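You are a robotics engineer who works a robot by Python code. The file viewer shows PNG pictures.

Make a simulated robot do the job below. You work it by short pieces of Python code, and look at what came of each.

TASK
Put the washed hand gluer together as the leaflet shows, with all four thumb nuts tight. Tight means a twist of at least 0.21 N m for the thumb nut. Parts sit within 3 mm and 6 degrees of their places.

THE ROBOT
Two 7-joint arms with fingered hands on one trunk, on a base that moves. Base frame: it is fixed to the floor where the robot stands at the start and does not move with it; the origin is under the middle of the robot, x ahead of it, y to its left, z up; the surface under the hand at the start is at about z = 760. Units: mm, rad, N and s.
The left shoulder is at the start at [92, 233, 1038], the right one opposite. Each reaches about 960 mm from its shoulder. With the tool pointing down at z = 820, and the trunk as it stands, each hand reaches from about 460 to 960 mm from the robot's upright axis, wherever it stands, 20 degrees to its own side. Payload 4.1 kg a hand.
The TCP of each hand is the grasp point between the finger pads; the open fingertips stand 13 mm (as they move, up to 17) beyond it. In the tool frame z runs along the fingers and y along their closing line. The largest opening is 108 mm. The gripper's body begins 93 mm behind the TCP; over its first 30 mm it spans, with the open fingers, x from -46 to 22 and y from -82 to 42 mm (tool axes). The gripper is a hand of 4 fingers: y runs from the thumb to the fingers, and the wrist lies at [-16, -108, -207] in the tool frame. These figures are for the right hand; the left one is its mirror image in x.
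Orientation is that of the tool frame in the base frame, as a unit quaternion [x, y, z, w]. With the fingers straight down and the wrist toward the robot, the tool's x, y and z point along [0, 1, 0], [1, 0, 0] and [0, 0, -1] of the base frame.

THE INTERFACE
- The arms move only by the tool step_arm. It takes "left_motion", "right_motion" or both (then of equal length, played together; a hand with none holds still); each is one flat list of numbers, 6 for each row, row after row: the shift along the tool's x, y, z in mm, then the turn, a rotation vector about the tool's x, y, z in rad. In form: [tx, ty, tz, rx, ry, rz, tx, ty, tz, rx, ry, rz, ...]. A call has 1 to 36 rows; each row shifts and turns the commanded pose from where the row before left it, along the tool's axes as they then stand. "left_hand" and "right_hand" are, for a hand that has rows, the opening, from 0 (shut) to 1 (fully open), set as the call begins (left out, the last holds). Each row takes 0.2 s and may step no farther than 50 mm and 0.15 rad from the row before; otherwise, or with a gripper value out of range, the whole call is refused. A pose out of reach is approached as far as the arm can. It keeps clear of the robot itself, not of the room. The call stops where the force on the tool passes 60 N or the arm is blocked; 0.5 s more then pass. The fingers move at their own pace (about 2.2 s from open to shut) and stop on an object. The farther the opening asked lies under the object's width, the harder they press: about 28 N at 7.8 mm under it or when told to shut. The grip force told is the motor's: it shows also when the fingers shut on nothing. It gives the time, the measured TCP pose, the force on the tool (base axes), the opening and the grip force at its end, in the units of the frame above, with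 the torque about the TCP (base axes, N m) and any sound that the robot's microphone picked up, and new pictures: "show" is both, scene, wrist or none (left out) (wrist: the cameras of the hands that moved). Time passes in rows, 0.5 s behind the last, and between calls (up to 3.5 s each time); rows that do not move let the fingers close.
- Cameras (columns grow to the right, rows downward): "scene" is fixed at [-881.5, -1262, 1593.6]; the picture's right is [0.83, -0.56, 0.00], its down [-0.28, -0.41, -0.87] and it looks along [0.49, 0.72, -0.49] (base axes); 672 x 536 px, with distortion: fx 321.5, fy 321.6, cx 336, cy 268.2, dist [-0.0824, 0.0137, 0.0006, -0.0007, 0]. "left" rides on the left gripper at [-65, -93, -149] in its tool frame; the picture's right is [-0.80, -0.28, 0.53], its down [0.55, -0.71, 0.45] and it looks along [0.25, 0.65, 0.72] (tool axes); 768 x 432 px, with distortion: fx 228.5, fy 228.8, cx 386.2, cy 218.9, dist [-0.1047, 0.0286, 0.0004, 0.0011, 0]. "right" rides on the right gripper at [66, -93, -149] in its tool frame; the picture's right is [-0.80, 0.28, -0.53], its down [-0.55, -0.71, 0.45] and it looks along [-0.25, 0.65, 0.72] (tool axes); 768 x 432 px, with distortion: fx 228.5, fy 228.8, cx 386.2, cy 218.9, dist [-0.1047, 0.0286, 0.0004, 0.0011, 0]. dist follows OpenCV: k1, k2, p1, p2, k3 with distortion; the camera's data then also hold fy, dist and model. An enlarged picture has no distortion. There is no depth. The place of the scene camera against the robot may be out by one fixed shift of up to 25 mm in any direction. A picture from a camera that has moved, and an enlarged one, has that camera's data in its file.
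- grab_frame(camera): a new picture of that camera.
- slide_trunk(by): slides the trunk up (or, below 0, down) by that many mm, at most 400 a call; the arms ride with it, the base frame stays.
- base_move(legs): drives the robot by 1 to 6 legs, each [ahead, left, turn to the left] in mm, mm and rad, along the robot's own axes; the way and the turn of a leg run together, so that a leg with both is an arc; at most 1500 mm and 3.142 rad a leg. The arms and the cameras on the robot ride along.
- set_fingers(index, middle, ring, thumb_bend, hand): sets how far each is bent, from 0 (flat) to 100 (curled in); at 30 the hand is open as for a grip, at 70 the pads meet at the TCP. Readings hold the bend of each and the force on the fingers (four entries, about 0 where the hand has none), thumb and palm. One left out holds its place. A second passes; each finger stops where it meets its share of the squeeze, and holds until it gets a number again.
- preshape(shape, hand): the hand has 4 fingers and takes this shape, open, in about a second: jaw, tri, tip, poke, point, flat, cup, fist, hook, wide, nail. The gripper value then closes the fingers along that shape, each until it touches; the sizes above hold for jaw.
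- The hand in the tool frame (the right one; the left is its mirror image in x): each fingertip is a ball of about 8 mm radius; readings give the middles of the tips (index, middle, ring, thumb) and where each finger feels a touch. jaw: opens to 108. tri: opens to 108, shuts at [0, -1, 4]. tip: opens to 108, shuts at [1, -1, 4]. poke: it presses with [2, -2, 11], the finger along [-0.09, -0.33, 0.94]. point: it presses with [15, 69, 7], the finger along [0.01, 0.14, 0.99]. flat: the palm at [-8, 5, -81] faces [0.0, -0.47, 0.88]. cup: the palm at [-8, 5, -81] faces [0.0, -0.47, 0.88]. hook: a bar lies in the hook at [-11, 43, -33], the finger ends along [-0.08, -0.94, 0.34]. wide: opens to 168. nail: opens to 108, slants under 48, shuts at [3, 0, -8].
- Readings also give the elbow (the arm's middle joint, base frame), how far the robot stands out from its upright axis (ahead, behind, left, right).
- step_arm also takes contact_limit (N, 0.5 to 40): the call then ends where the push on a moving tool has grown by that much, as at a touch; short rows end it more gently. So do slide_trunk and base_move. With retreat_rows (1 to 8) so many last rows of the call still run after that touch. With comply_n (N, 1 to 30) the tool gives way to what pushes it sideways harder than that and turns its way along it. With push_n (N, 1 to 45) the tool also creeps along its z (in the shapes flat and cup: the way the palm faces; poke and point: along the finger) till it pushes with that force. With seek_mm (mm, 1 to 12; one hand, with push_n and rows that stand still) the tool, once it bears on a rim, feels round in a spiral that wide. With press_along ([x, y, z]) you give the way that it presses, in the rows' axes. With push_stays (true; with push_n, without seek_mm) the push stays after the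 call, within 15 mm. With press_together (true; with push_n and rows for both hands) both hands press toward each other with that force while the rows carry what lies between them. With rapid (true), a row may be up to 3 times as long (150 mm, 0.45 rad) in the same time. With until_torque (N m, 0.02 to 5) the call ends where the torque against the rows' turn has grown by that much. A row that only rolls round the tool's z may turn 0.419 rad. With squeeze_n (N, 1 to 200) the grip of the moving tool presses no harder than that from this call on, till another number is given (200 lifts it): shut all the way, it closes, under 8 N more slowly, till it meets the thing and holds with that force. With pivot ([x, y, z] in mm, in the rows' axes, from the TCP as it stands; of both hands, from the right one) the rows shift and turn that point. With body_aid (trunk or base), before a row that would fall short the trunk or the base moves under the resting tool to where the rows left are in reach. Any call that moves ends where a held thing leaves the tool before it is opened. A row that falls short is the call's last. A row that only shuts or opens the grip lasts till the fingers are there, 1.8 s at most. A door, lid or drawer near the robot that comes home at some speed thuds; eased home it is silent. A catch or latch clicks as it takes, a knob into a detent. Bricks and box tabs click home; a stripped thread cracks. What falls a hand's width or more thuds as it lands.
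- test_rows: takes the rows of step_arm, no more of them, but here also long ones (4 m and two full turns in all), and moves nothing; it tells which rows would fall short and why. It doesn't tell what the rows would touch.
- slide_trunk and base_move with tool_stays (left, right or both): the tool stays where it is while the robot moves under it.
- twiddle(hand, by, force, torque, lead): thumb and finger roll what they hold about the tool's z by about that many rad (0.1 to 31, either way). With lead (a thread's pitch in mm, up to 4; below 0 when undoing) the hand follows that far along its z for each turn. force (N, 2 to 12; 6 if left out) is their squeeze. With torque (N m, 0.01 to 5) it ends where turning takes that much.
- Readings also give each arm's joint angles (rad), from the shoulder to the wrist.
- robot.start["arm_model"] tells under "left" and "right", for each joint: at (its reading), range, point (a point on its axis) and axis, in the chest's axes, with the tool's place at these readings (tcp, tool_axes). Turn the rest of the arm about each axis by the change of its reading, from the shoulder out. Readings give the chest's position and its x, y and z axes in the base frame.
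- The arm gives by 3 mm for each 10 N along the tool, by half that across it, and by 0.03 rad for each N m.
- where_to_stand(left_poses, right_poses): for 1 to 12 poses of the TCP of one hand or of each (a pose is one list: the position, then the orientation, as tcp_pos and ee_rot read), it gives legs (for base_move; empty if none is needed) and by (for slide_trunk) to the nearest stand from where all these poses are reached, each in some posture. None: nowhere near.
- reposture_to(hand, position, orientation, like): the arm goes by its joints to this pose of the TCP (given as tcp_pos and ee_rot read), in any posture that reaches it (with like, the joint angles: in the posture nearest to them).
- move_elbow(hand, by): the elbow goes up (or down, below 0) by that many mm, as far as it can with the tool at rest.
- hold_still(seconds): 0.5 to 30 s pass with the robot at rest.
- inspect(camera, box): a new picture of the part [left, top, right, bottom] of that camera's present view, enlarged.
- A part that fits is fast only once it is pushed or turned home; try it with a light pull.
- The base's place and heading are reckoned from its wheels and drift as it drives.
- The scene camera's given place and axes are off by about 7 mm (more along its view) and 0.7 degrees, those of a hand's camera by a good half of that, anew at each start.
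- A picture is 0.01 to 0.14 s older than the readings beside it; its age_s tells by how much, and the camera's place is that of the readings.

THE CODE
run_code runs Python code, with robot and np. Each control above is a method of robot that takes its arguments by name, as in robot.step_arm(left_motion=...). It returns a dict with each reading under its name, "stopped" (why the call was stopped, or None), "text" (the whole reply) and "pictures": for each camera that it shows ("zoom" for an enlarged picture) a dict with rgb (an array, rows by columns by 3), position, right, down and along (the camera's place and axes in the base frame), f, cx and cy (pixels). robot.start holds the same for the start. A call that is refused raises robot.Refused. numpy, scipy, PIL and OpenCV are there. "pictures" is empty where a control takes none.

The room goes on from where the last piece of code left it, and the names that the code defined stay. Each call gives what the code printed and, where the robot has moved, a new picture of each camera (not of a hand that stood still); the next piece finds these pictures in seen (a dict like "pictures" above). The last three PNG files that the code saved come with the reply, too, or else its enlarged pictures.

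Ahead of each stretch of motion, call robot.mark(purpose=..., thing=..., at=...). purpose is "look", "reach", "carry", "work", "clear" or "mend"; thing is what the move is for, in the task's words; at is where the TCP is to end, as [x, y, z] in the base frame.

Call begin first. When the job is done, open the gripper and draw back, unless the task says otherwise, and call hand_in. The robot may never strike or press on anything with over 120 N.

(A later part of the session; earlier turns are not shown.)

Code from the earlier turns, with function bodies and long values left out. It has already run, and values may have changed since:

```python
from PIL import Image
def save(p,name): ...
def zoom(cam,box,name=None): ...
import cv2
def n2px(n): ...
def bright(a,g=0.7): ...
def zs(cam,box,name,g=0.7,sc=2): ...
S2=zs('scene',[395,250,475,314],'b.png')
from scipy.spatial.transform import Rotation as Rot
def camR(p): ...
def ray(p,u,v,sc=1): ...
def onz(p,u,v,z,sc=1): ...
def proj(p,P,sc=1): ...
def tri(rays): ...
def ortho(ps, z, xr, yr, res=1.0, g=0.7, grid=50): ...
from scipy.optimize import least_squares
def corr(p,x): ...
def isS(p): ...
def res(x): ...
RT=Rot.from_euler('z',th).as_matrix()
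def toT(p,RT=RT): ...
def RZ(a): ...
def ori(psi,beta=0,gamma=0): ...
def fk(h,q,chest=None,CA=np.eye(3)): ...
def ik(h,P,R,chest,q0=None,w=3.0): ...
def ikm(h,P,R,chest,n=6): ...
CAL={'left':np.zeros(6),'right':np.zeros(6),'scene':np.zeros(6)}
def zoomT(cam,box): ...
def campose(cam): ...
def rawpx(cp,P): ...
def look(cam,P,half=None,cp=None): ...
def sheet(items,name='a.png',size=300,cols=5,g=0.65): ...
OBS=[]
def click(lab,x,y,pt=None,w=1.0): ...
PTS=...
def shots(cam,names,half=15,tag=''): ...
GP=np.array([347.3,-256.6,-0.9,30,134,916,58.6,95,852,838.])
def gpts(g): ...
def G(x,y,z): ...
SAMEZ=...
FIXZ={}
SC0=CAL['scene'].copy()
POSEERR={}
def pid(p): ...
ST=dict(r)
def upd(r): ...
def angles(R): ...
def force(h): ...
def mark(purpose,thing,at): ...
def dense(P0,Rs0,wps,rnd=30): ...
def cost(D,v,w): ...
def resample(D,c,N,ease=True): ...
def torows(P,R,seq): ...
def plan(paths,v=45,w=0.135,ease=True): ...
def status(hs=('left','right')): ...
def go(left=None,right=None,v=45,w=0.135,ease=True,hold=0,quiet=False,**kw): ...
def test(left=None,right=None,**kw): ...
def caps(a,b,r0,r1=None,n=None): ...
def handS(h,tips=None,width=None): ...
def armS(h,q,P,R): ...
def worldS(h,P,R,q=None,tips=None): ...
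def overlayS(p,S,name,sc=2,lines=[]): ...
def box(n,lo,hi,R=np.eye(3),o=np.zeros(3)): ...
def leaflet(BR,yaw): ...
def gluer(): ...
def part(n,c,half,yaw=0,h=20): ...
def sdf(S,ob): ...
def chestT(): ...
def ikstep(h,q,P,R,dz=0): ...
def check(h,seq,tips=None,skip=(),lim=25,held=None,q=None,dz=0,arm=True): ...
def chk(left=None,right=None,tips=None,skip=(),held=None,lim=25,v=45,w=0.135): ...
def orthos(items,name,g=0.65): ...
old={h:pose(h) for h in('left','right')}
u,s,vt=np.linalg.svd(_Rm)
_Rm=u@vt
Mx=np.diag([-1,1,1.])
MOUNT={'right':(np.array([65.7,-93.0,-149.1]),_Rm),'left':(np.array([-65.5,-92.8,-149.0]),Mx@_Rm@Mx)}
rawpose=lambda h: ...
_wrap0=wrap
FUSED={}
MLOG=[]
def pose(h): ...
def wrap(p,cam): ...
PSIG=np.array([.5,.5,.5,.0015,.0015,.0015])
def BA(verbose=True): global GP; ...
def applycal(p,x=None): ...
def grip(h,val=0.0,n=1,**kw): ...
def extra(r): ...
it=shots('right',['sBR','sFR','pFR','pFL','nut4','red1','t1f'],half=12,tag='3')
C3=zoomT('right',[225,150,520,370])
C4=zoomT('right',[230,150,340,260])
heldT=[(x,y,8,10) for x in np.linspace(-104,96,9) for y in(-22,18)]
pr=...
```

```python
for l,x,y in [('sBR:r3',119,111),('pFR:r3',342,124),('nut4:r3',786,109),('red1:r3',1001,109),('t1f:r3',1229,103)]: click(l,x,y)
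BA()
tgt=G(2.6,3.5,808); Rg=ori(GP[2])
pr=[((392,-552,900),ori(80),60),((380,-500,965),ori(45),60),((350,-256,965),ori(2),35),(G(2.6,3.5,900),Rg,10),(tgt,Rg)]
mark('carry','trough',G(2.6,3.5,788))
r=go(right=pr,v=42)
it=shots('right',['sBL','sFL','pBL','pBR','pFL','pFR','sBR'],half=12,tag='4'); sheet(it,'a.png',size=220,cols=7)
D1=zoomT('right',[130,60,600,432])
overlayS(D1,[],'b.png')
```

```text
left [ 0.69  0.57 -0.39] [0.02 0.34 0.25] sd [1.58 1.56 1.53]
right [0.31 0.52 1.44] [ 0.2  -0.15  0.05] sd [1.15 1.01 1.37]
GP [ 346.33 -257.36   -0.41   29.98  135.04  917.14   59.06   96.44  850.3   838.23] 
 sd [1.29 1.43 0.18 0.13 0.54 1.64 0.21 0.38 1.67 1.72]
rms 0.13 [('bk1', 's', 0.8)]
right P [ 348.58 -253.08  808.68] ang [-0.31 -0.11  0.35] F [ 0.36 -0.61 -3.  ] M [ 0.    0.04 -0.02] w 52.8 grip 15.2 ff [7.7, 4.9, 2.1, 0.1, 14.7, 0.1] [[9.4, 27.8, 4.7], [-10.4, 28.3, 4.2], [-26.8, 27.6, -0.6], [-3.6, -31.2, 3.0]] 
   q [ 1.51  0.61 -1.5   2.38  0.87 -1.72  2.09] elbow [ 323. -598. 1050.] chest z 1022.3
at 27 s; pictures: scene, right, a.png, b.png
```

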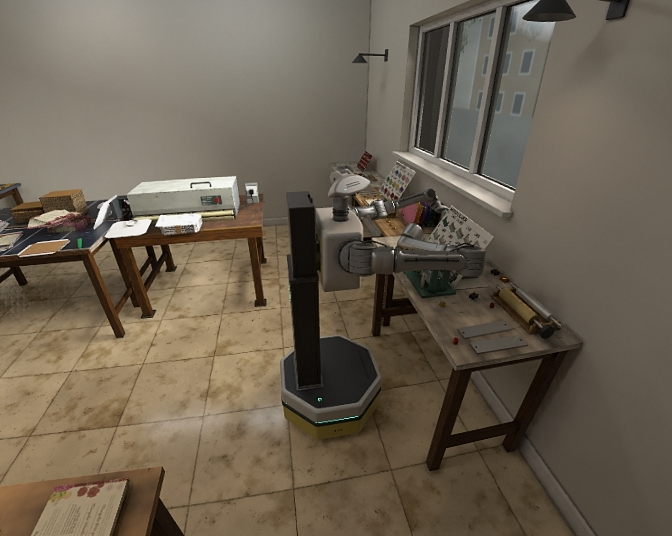

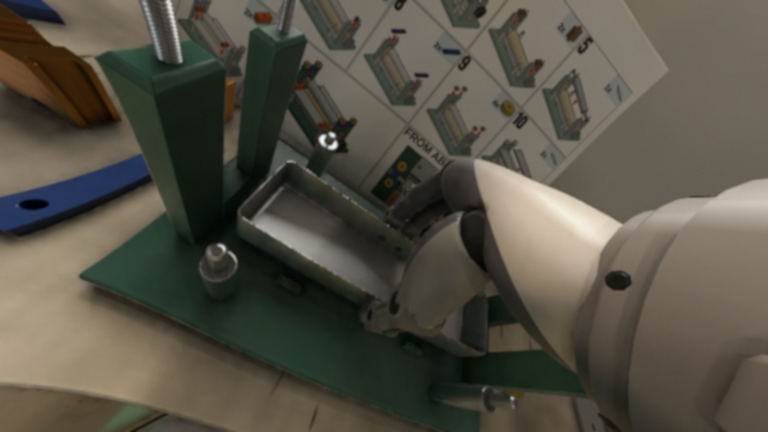

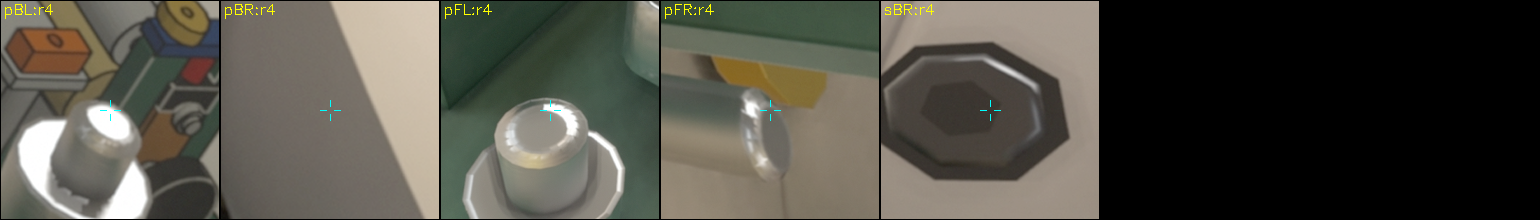

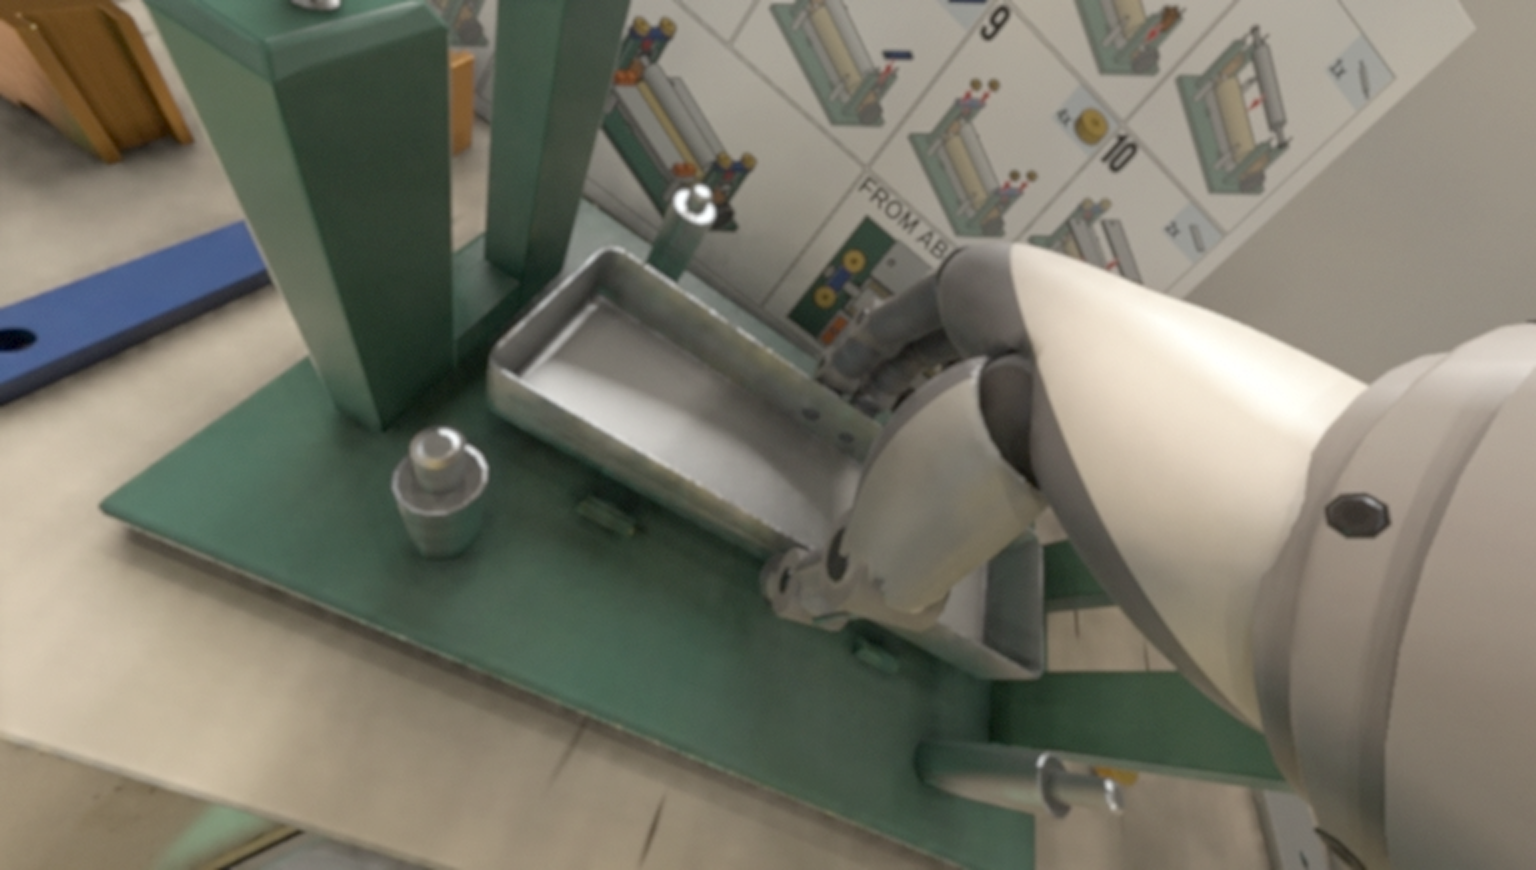

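```python
for l,x,y in [('pBL:r4',108,121),('pFL:r4',542,128),('pFR:r4',773,137)]: click(l,x,y)
BA()
def orthoF(p,o,R,z,xr,yr,res,grid,g=0.65,lines=()):
    """top view in a frame with origin o and axes R (columns), on the plane z of that frame"""
    q=applycal(p); q=dict(q); q['position']=R.T@(q['position']-o)
    for k in('right','down','along'): q[k]=R.T@q[k]
    im=ortho([q],z,xr,yr,res,g=g,grid=grid)
    for ln in lines: cv2.polylines(im,[np.int32([[(yr[1]-y)/res*16,(xr[1]-x)/res*16] for x,y in ln])],False,(255,0,255),1,cv2.LINE_AA,4)
    return im
def show(ims,name):
    H=max(i.shape[0] for i in ims); Image.fromarray(np.hstack([np.pad(i,((0,H-i.shape[0]),(0,6),(0,0))) for i in ims])).save(name)
def orthoG(p,z,xr,yr,res,grid,**k): return orthoF(p,G(0,0,0),RZ(GP[2]),z,xr,yr,res,grid,**k)
P,R=pose('right'); print(RZ(GP[2]).T@(P-G(0,0,0)))
D2=zoomT('right',[230,150,340,260]); D3=zoomT('right',[430,280,510,370])
show([orthoG(D2,P[2]+10.5,(-40,40),(70,120),0.125,10),orthoG(D3,P[2]+10.5,(-40,40),(-120,-70),0.125,10),orthoG(D1,776,(-60,20),(-80,80),0.25,10,g=.5)],'a.png')
```

```text
left [ 0.78  1.68 -0.87] [-0.06  0.31  0.15] sd [1.28 1.28 1.49]
right [0.18 0.04 1.62] [ 0.27 -0.22 -0.08] sd [1.04 0.92 1.28]
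GP [ 344.99 -257.3    -0.26   29.96  134.86  917.18   59.03   96.28  850.37  838.47] 
 sd [0.63 0.6  0.11 0.11 0.35 1.64 0.17 0.24 1.65 1.68]
rms 0.13 [('bk1', 's', 0.8)]
[  3.57   4.23 808.68]
at 27 s; pictures: a.png
```

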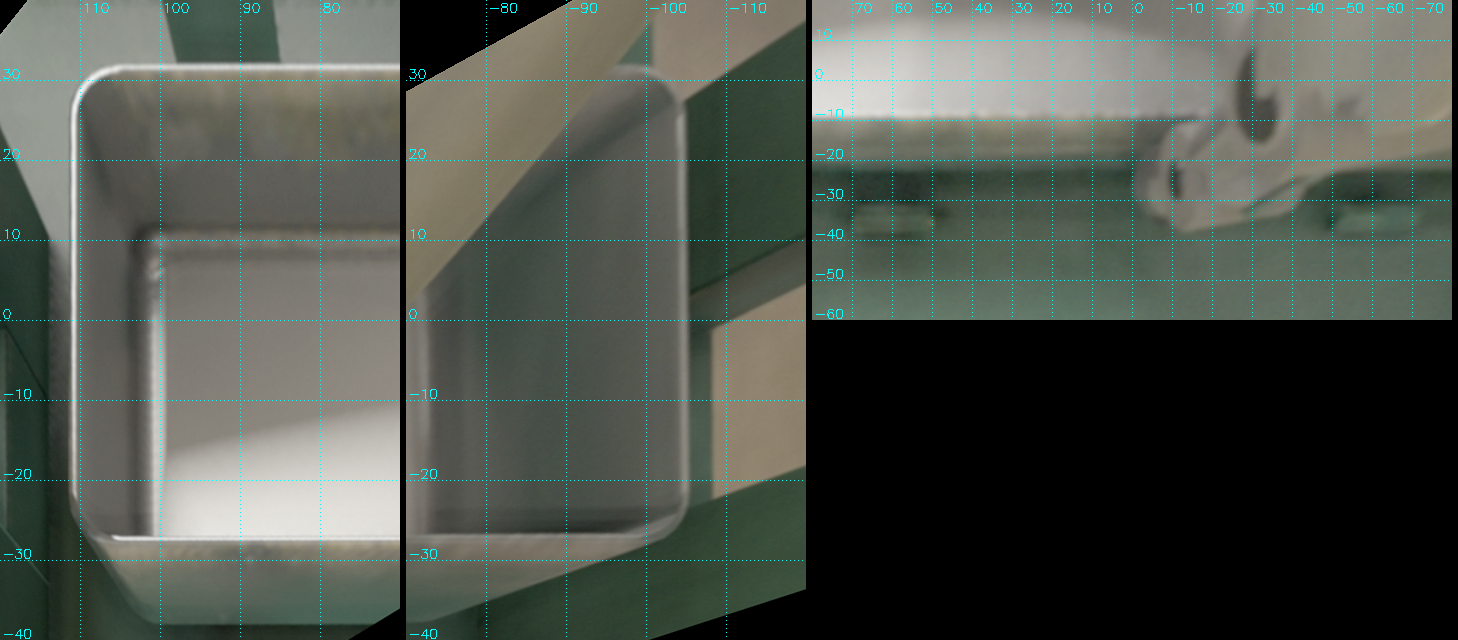

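```python
P,R=pose('right')
r=go(right=[(P+[-2.6,-2.7,-8],R,3),(P+[-2.6,-2.7,-25],R)],v=4,contact_limit=5)
```

```text
STOPPED stopped in row 8 (right hand): the force on the tool changed by as much as was asked; the commanded pose now lies on the row's line, as far along as the tool got
  >> stopped in row 8 (right hand): the force on the tool changed by as much as was asked; the commanded pose now lies on the row's line, as far along as the tool got
right P [ 346.5  -256.82  791.55] ang [-0.38 -0.12  0.34] F [-0.3  0.2 -1.8] M [ 0.02 -0.02  0.01] w 52.4 grip 14.7 ff [8.2, 5.0, 2.1, 0.0, 15.0, 0.0] [[8.6, 28.3, 3.5], [-10.7, 28.1, 3.0], [-27.1, 28.0, 0.2], [-3.6, -31.9, 2.9]] 
   q [ 1.48  0.6  -1.52  2.38  0.83 -1.72  2.1 ] elbow [ 324. -603. 1036.] chest z 1022.3
at 29 s; pictures: scene, right
```

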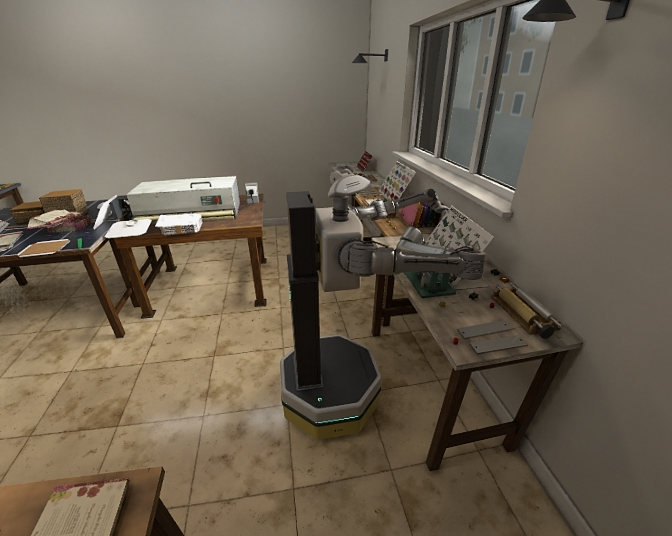

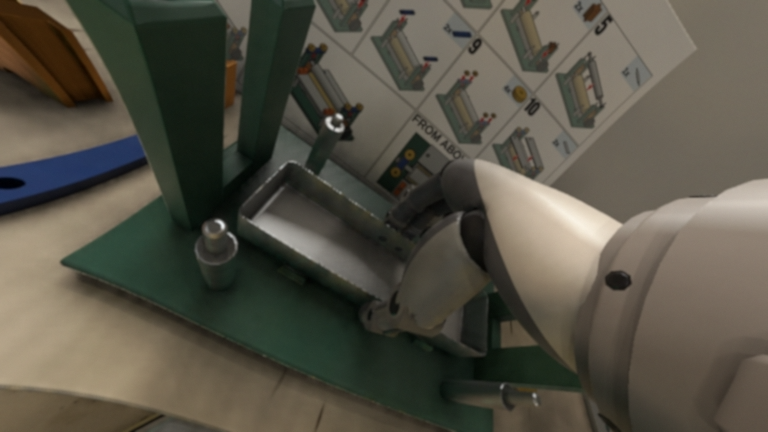

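```python
E1=zoomT('right',[225,215,345,300]); E2=zoomT('right',[390,300,510,385]); E3=zoomT('scene',[400,250,470,305])
def up(p,sc=1,g=0.55): return cv2.resize(bright(p['rgb'],g),None,fx=sc,fy=sc,interpolation=cv2.INTER_CUBIC)
show([up(E1),up(E2)],'a.png'); show([up(E3,1.5)],'b.png')
```

```text
at 29 s; pictures: a.png, b.png
```

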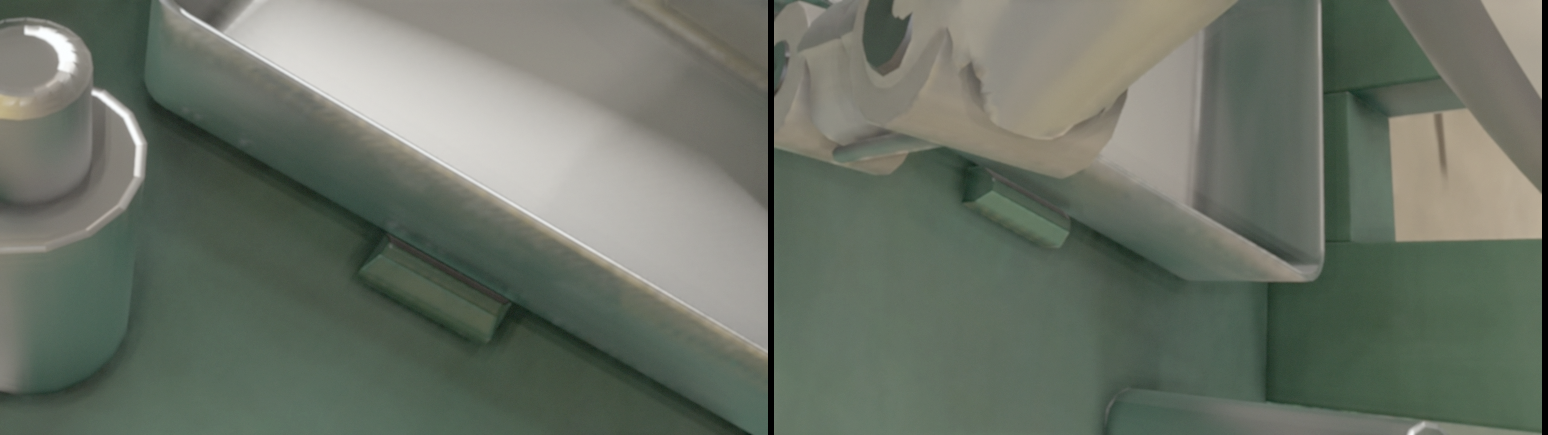

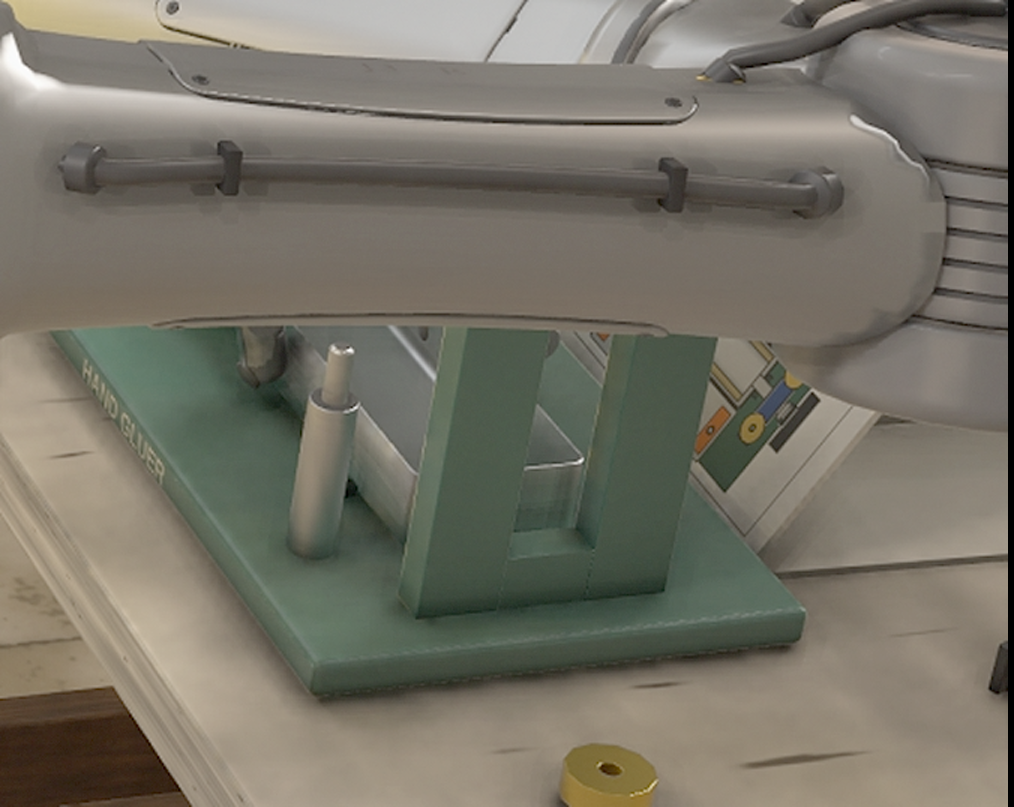

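```python
def press(h,n,rows=4,**kw):
    r=upd(robot.step_arm(**{h+'_motion':[0.]*6*rows},push_n=n,**kw))
    if r['stopped']: print('STOPPED',r['stopped'])
    extra(r); status([h]); return r
r=press('right',4,4)
E2=zoomT('right',[390,300,510,385]); E1=zoomT('right',[225,215,345,300]); show([up(E1),up(E2)],'a.png')
```

```text
right P [ 346.39 -256.71  791.19] ang [-0.38 -0.12  0.23] F [ 1.14 -2.23  1.4 ] M [ 0.01 -0.1   0.01] w 52.7 grip 15.9 ff [8.3, 5.3, 2.2, 0.0, 15.3, 0.0] [[8.5, 27.7, 3.6], [-9.8, 28.0, 4.2], [-26.8, 28.5, -0.2], [-4.4, -31.9, 2.7]] 
   q [ 1.48  0.6  -1.52  2.38  0.82 -1.72  2.1 ] elbow [ 321. -598. 1036.] chest z 1022.3
at 30 s; pictures: scene, a.png
```

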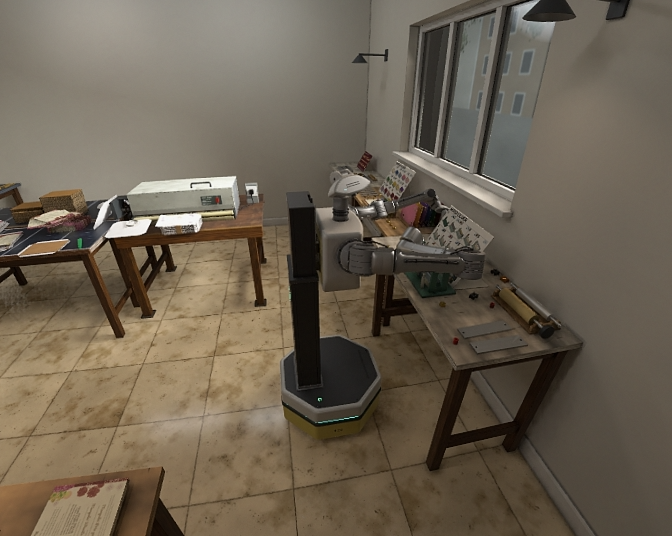

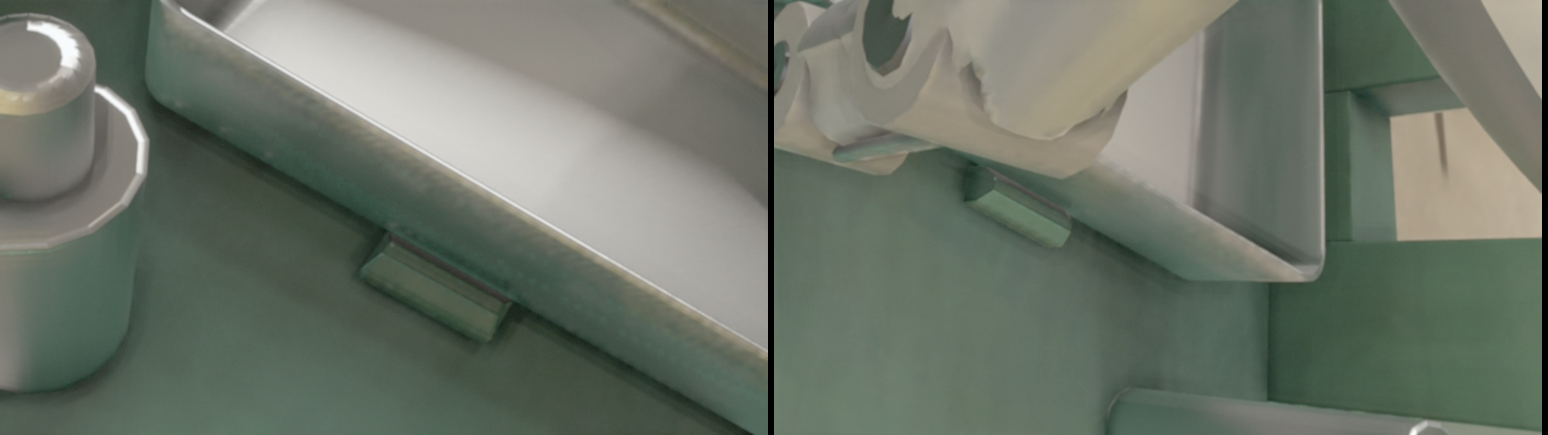

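```python
E4=zoomT('right',[170,200,330,310])
circ=lambda c,r,n=40:[(c[0]+r*np.cos(t),c[1]+r*np.sin(t)) for t in np.linspace(0,2*np.pi,n)]
ims=[orthoG(E4,z,(-75,-15),(40,115),0.125,10,g=.5,lines=[circ((-59,96.3),8),[(-30,40),(-30,109)]]) for z in(772,775)]
show(ims,'a.png')
show([orthoG(wrap(S2,'scene'),772,(-95,95),(-170,170),0.25,20,g=.5,lines=[circ((-59,96.3),8),circ((-59,-96.3),8),circ((59,96.3),8)])],'b.png')
```

```text
at 30 s; pictures: a.png, b.png
```

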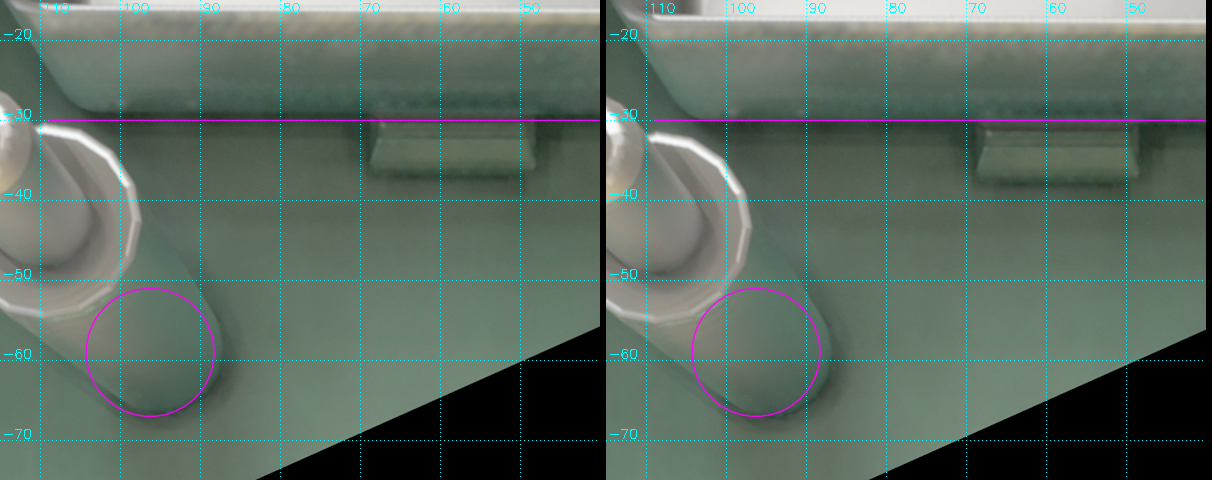

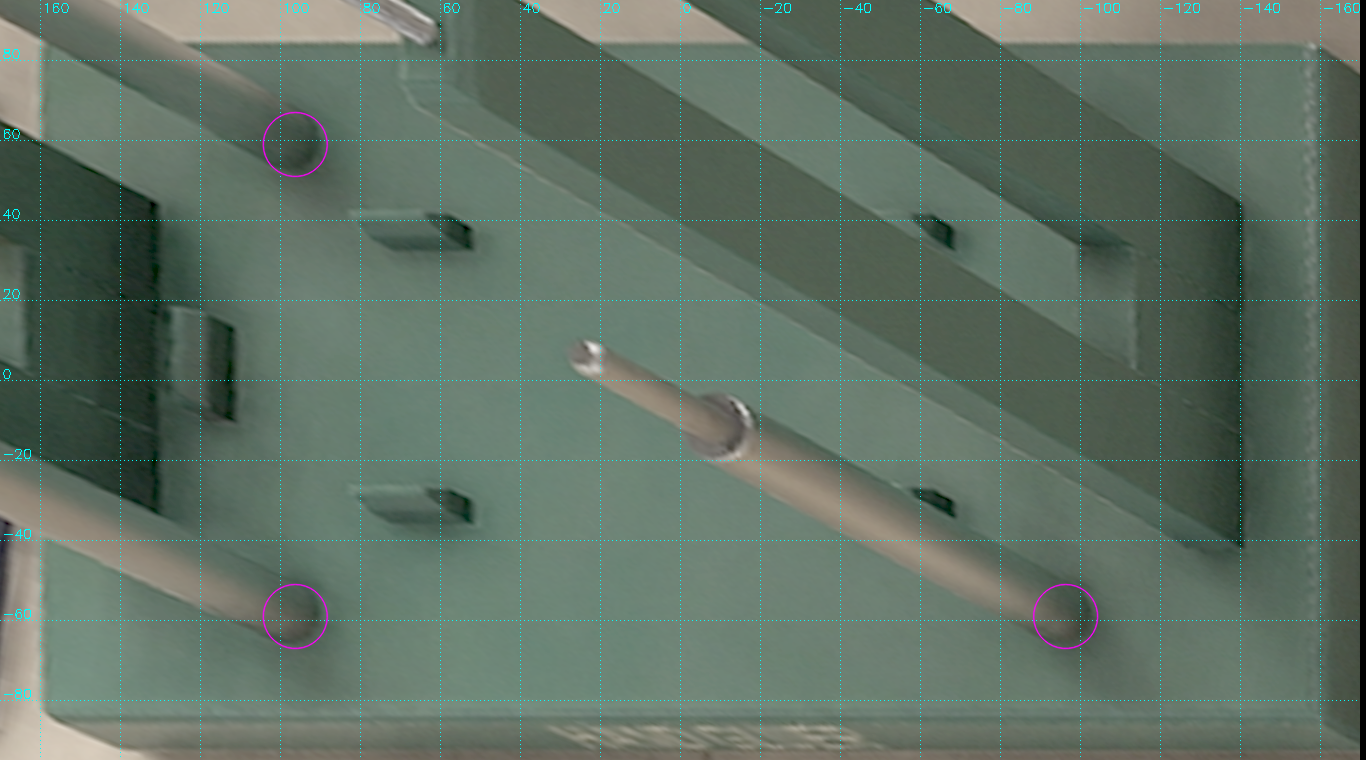

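```python
mark('clear','trough',pose('right')[0])
r=grip('right',0.75)
E5=zoomT('right',[390,300,510,385]); E6=zoomT('right',[225,215,345,300]); show([up(E6),up(E5)],'a.png')
```

```text
right P [ 346.19 -256.11  790.76] ang [-0.42 -0.23  0.4 ] F [-0.24  1.09 -1.  ] M [ 0.01 -0.03  0.  ] w 82.5 grip 0.0 ff [0.1, 0.0, 0.1, 0.0, 0.0, 0.1]  
   q [ 1.48  0.6  -1.52  2.38  0.83 -1.72  2.1 ] elbow [ 321. -598. 1036.] chest z 1022.3
   tips [[9.5, 48.5, 4.7], [-9.8, 48.3, 4.0], [-27.3, 47.5, 0.4], [-5.8, -49.7, 3.4]]
at 32 s; pictures: scene, right, a.png
```

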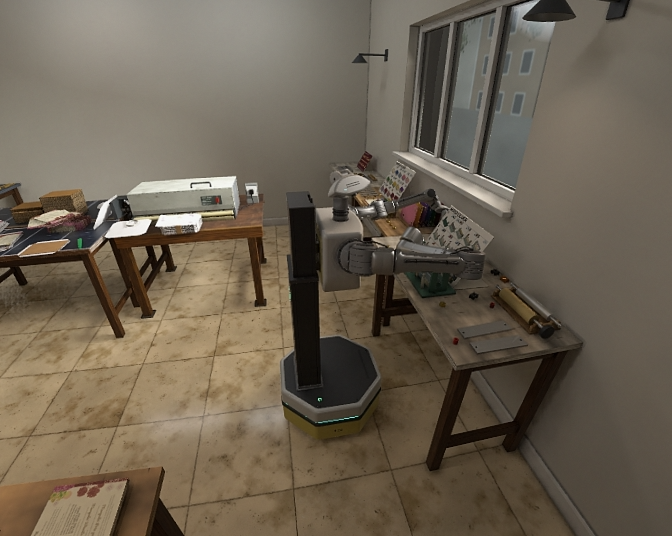

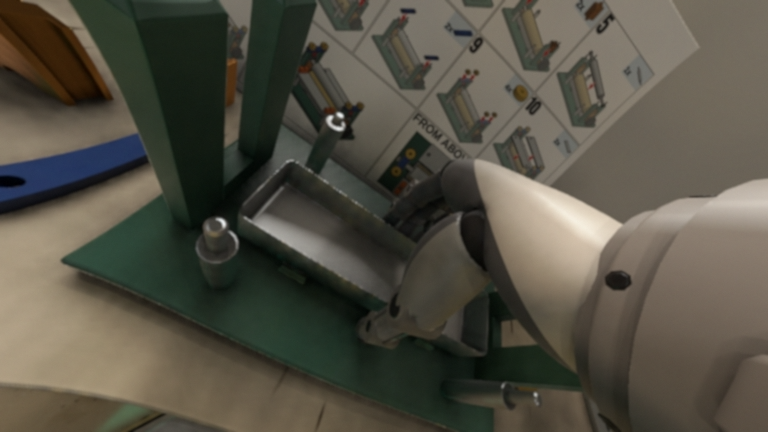

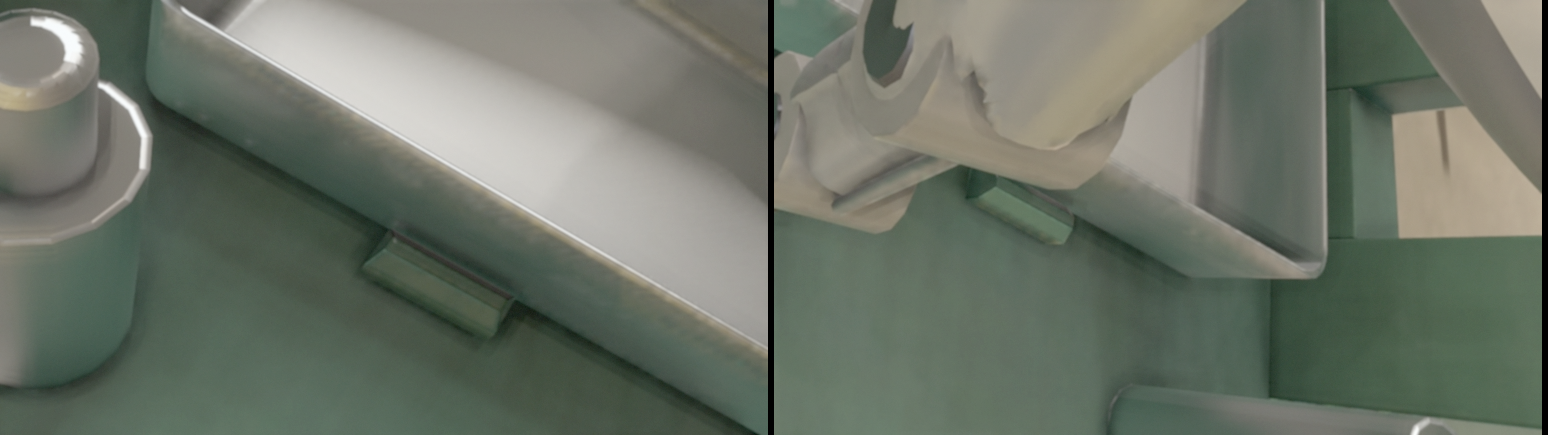

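```python
F1=look('left',(730,-358,775),half=50); F2=look('left',(726,-37,775),half=45); F3=look('scene',(730,-330,775))
orthos([(F2,777,(700,750),(-65,-5),0.125,10),(F1,777,(700,760),(-395,-335),0.125,10),(F3,777,(700,760),(-395,-335),0.125,10)],'a.png',g=0.5)
F4=zoomT('right',[90,0,330,240]); show([up(F4,2,.6)],'b.png')
```

```text
at 32 s; pictures: a.png, b.png
```

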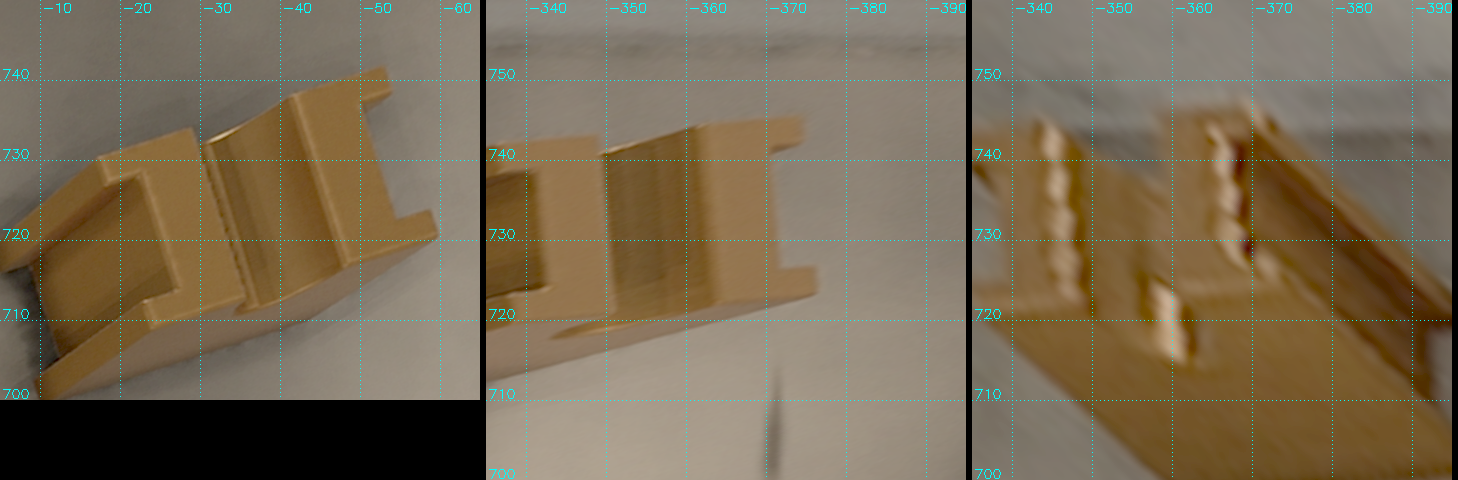

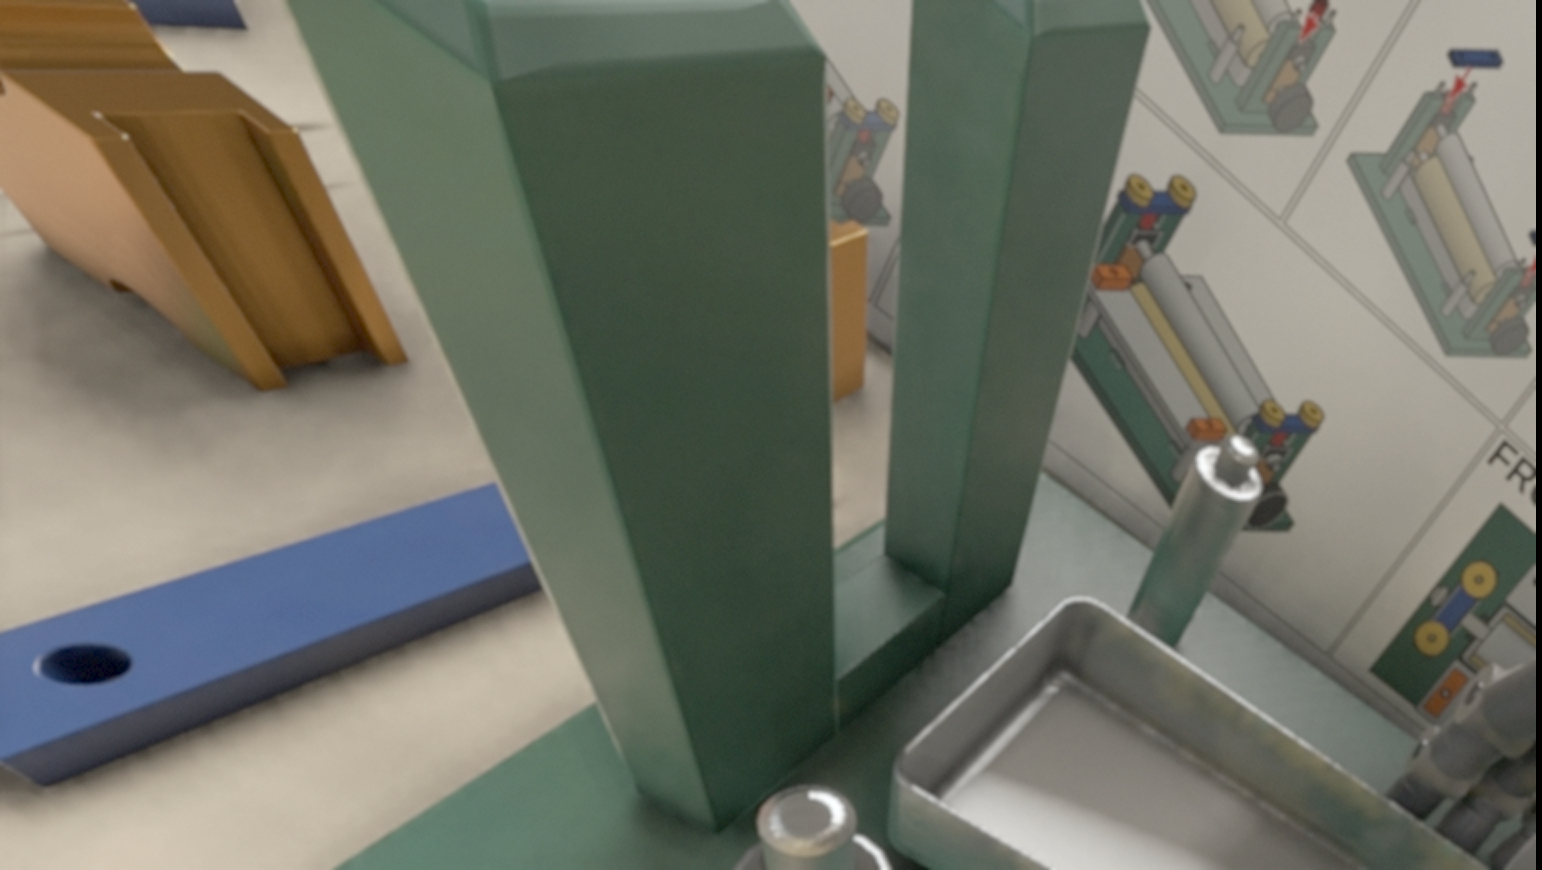

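```python
toG=lambda P:RZ(GP[2]).T@(np.asarray(P)-G(0,0,0))
f4=applycal(F4)
for n,(u,v) in {'front inner':(717,829),'front outer':(637,795),'Fpost back':(836,733),'Bpost back':(1012,584),'Bpost front':(941,638)}.items(): print(n,toG(onz(f4,u,v,772,2)))
def onY(p,u,v,y,sc=1):
    o,d=ray(p,u,v,sc); o=toG(o); d=RZ(GP[2]).T@d; return o+d*(y-o[1])/d[1]
for n,(u,v) in {'slot':(944,595),'cham':(497,80),'cham2':(823,53),'chamB':(1031,36),'chamB2':(1147,25)}.items(): print(n,onY(f4,u,v,128,2))
print(ST['left_fingertips'])
```

```text
front inner [-41.38 128.64 772.  ]
front outer [-42.56 141.43 772.  ]
Fpost back [-14.11 127.99 772.  ]
Bpost back [ 44.28 127.91 772.  ]
Bpost front [ 19.01 128.96 772.  ]
slot [ 16.04 128.   791.27]
cham [-41.35 128.   892.91]
cham2 [-13.95 128.   892.84]
chamB [ 16.96 128.   892.73]
chamB2 [ 43.74 128.   892.82]
[[-1.4, 30.0, 4.4], [10.0, -4.1, -50.6], [27.0, -7.1, -59.9], [2.9, -31.4, 2.6]]
at 32 s; pictures: none, as the robot has not moved
```

```python
def gluer():
    o=G(0,0,0); R=RZ(GP[2]); box('gbase',(-85,-160,760),(85,160,772),R,o)
    for sx,a in((-1,'F'),(1,'B')):
        for sy,b in((1,'L'),(-1,'R')):
            box('post'+a+b,(sx*29.25-13.75,sy*135-7,772),(sx*29.25+13.75,sy*135+7,897),R,o); box('stud'+a+b,(sx*30-3,sy*135-3,772),(sx*30+3,sy*135+3,917.5),R,o)
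            box('pin'+a+b,(sx*59-7,sy*96.3-7,772),(sx*59+7,sy*96.3+7,851 if sx<0 else 839),R,o)
gluer(); box('trough',(-30,-109,772),(30,109,801),RZ(GP[2]),G(0,0,0))
part('low1',(733,-356.5),(11,19),4,18); part('low2',(725.3,-38.3),(11,19),17,18); part('bk2',(728,-284.5),(11,19),-8,25); part('gd2',(728,-170),(8,22),-30,15)
P,R=pose('right')
pr=[(P+[0,0,165],R,45),((400,-480,975),ori(35),80),((620,-520,930),ori(85,-15),70),((700,-400,870),ori(94,-22),30),((708,-366,835),ori(94,-22))]
chk(right=pr,lim=35)
tipR=np.array([[1.4,31,4.4],[-10,-4.1,-50.6],[-27,-7.1,-59.9],[-2.9,-32.4,2.6]])
q=check('right',plan({'right':pr})[1]['right'][-3:]+[(np.array([731.5,-356,773.]),ori(94,-22))],tips=tipR,lim=35,q=np.array([1.1,.8,-.9,1.2,2,-1.3,-1.1]))
```

```text
right rows 22 ik err 0.3 end q [ 1.41  0.54 -0.99  0.88  1.79 -1.11 -1.27] 
   near: {'table': (32.7, 0, (10, 49, 5)), 'gbase': (20.7, 0, (10, 49, 5)), 'trough': (10.6, 0, (-6, -50, 3)), 'wall': (29.9, 21, (-27, 47, 0)), 'shafts': (22.5, 21, (-6, -50, 3))}
  test: every row is in reach | right fingertips at the last pose, as now bent (base frame): [[523.0, -563.0, 828.0], [539.0, -568.0, 836.0], [553.0, -573.0, 846.0], [504.0, -659.0, 835.0]]
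right rows 4 ik err 5.9 end q [ 1.43  0.29 -0.76  0.4   1.64 -1.17 -1.56] 
   near: {'shafts': (14.7, 3, (-6, -51, -52)), 'table': (0.4, 3, (1, 31, 4)), 'wall': (15.5, 3, (-32, 34, -49)), 'rack': (31.2, 3, (-6, -51, -52)), 'bk2': (4.5, 3, (3, 39, -19)), 'low1': (4.6, 3, (1, 31, 4))}
at 32 s; pictures: scene
```

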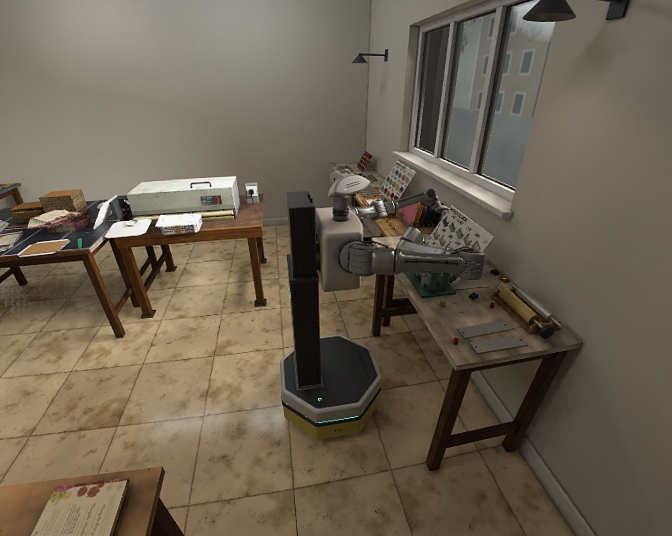

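```python
pr=[(P+[0,0,165],R,45),((400,-480,975),ori(35),80),((620,-520,930),ori(85,-20),70),((690,-400,865),ori(94,-32),30),((706,-362,822),ori(94,-32))]
rows,seqs=plan({'right':pr}); q=check('right',seqs['right'],lim=30)
check('right',[(np.array([731.,-356,773.]),ori(94,-32))],tips=tipR,lim=30,q=q)
mark('reach','low bearing (right)',(731,-356,773))
r=go(right=pr)
r=upd(robot.preshape(shape='tip',hand='right')); print(ST['right_fingertips'])
H1=look('right',(733,-356,777),half=45)
orthos([(H1,777,(705,775),(-395,-315),0.125,10)],'a.png',g=0.5)
H2=look('scene',pose('right')[0]+[0,0,50],half=170); overlayS(H2,worldS('right',*pose('right'),q=ST['right_joint angles'])[:0],'b.png')
H3=look('left',pose('right')[0]+[-30,0,50],half=170); overlayS(H3,worldS('right',*pose('right')),'c.png')
```

```text
right rows 22 ik err 0.3 end q [ 1.32  0.64 -1.03  1.17  1.66 -0.88 -1.17] 
   near: {'gbase': (21.0, 0, (10, 49, 5)), 'trough': (10.7, 0, (-6, -50, 3)), 'shafts': (18.1, 20, (-6, -50, 3)), 'lstrut': (28.6, 21, (6, 24, -101)), 'lstrut2': (28.6, 21, (6, 24, -101)), 'bk2': (27.1, 21, (9, 48, 5))}
right rows 1 ik err 0.4 end q [ 1.3   0.51 -1.01  0.93  1.7  -0.88 -1.35] 
   near: {'table': (0.5, 0, (1, 31, 4)), 'wall': (22.9, 0, (-3, -32, 3)), 'rack': (29.5, 0, (-6, -51, -52)), 'roller': (25.2, 0, (66, -93, -149)), 'shafts': (12.5, 0, (-6, -51, -52)), 'bk2': (4.7, 0, (3, 39, -19)), 'low1': (4.6, 0, (1, 31, 4))}
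right P [ 706.91 -363.94  822.38] ang [ 94.04 -32.07  -0.02] F [ 1.15 -0.17  0.6 ] M [-0.01 -0.02  0.02] w 83.3 grip 0.0 ff [0.1, 0.0, 0.0, 0.0, 0.0, 0.1]  
   q [ 1.34  0.66 -1.06  1.19  1.68 -0.87 -1.16] elbow [ 309. -639.  999.] chest z 1017.9
[[0.3, 58.2, 4.2], [-10.2, -4.0, -44.7], [-27.3, -8.2, -55.9], [-6.8, -60.7, 1.5]]
at 38 s; pictures: scene, right, a.png, b.png, c.png
```

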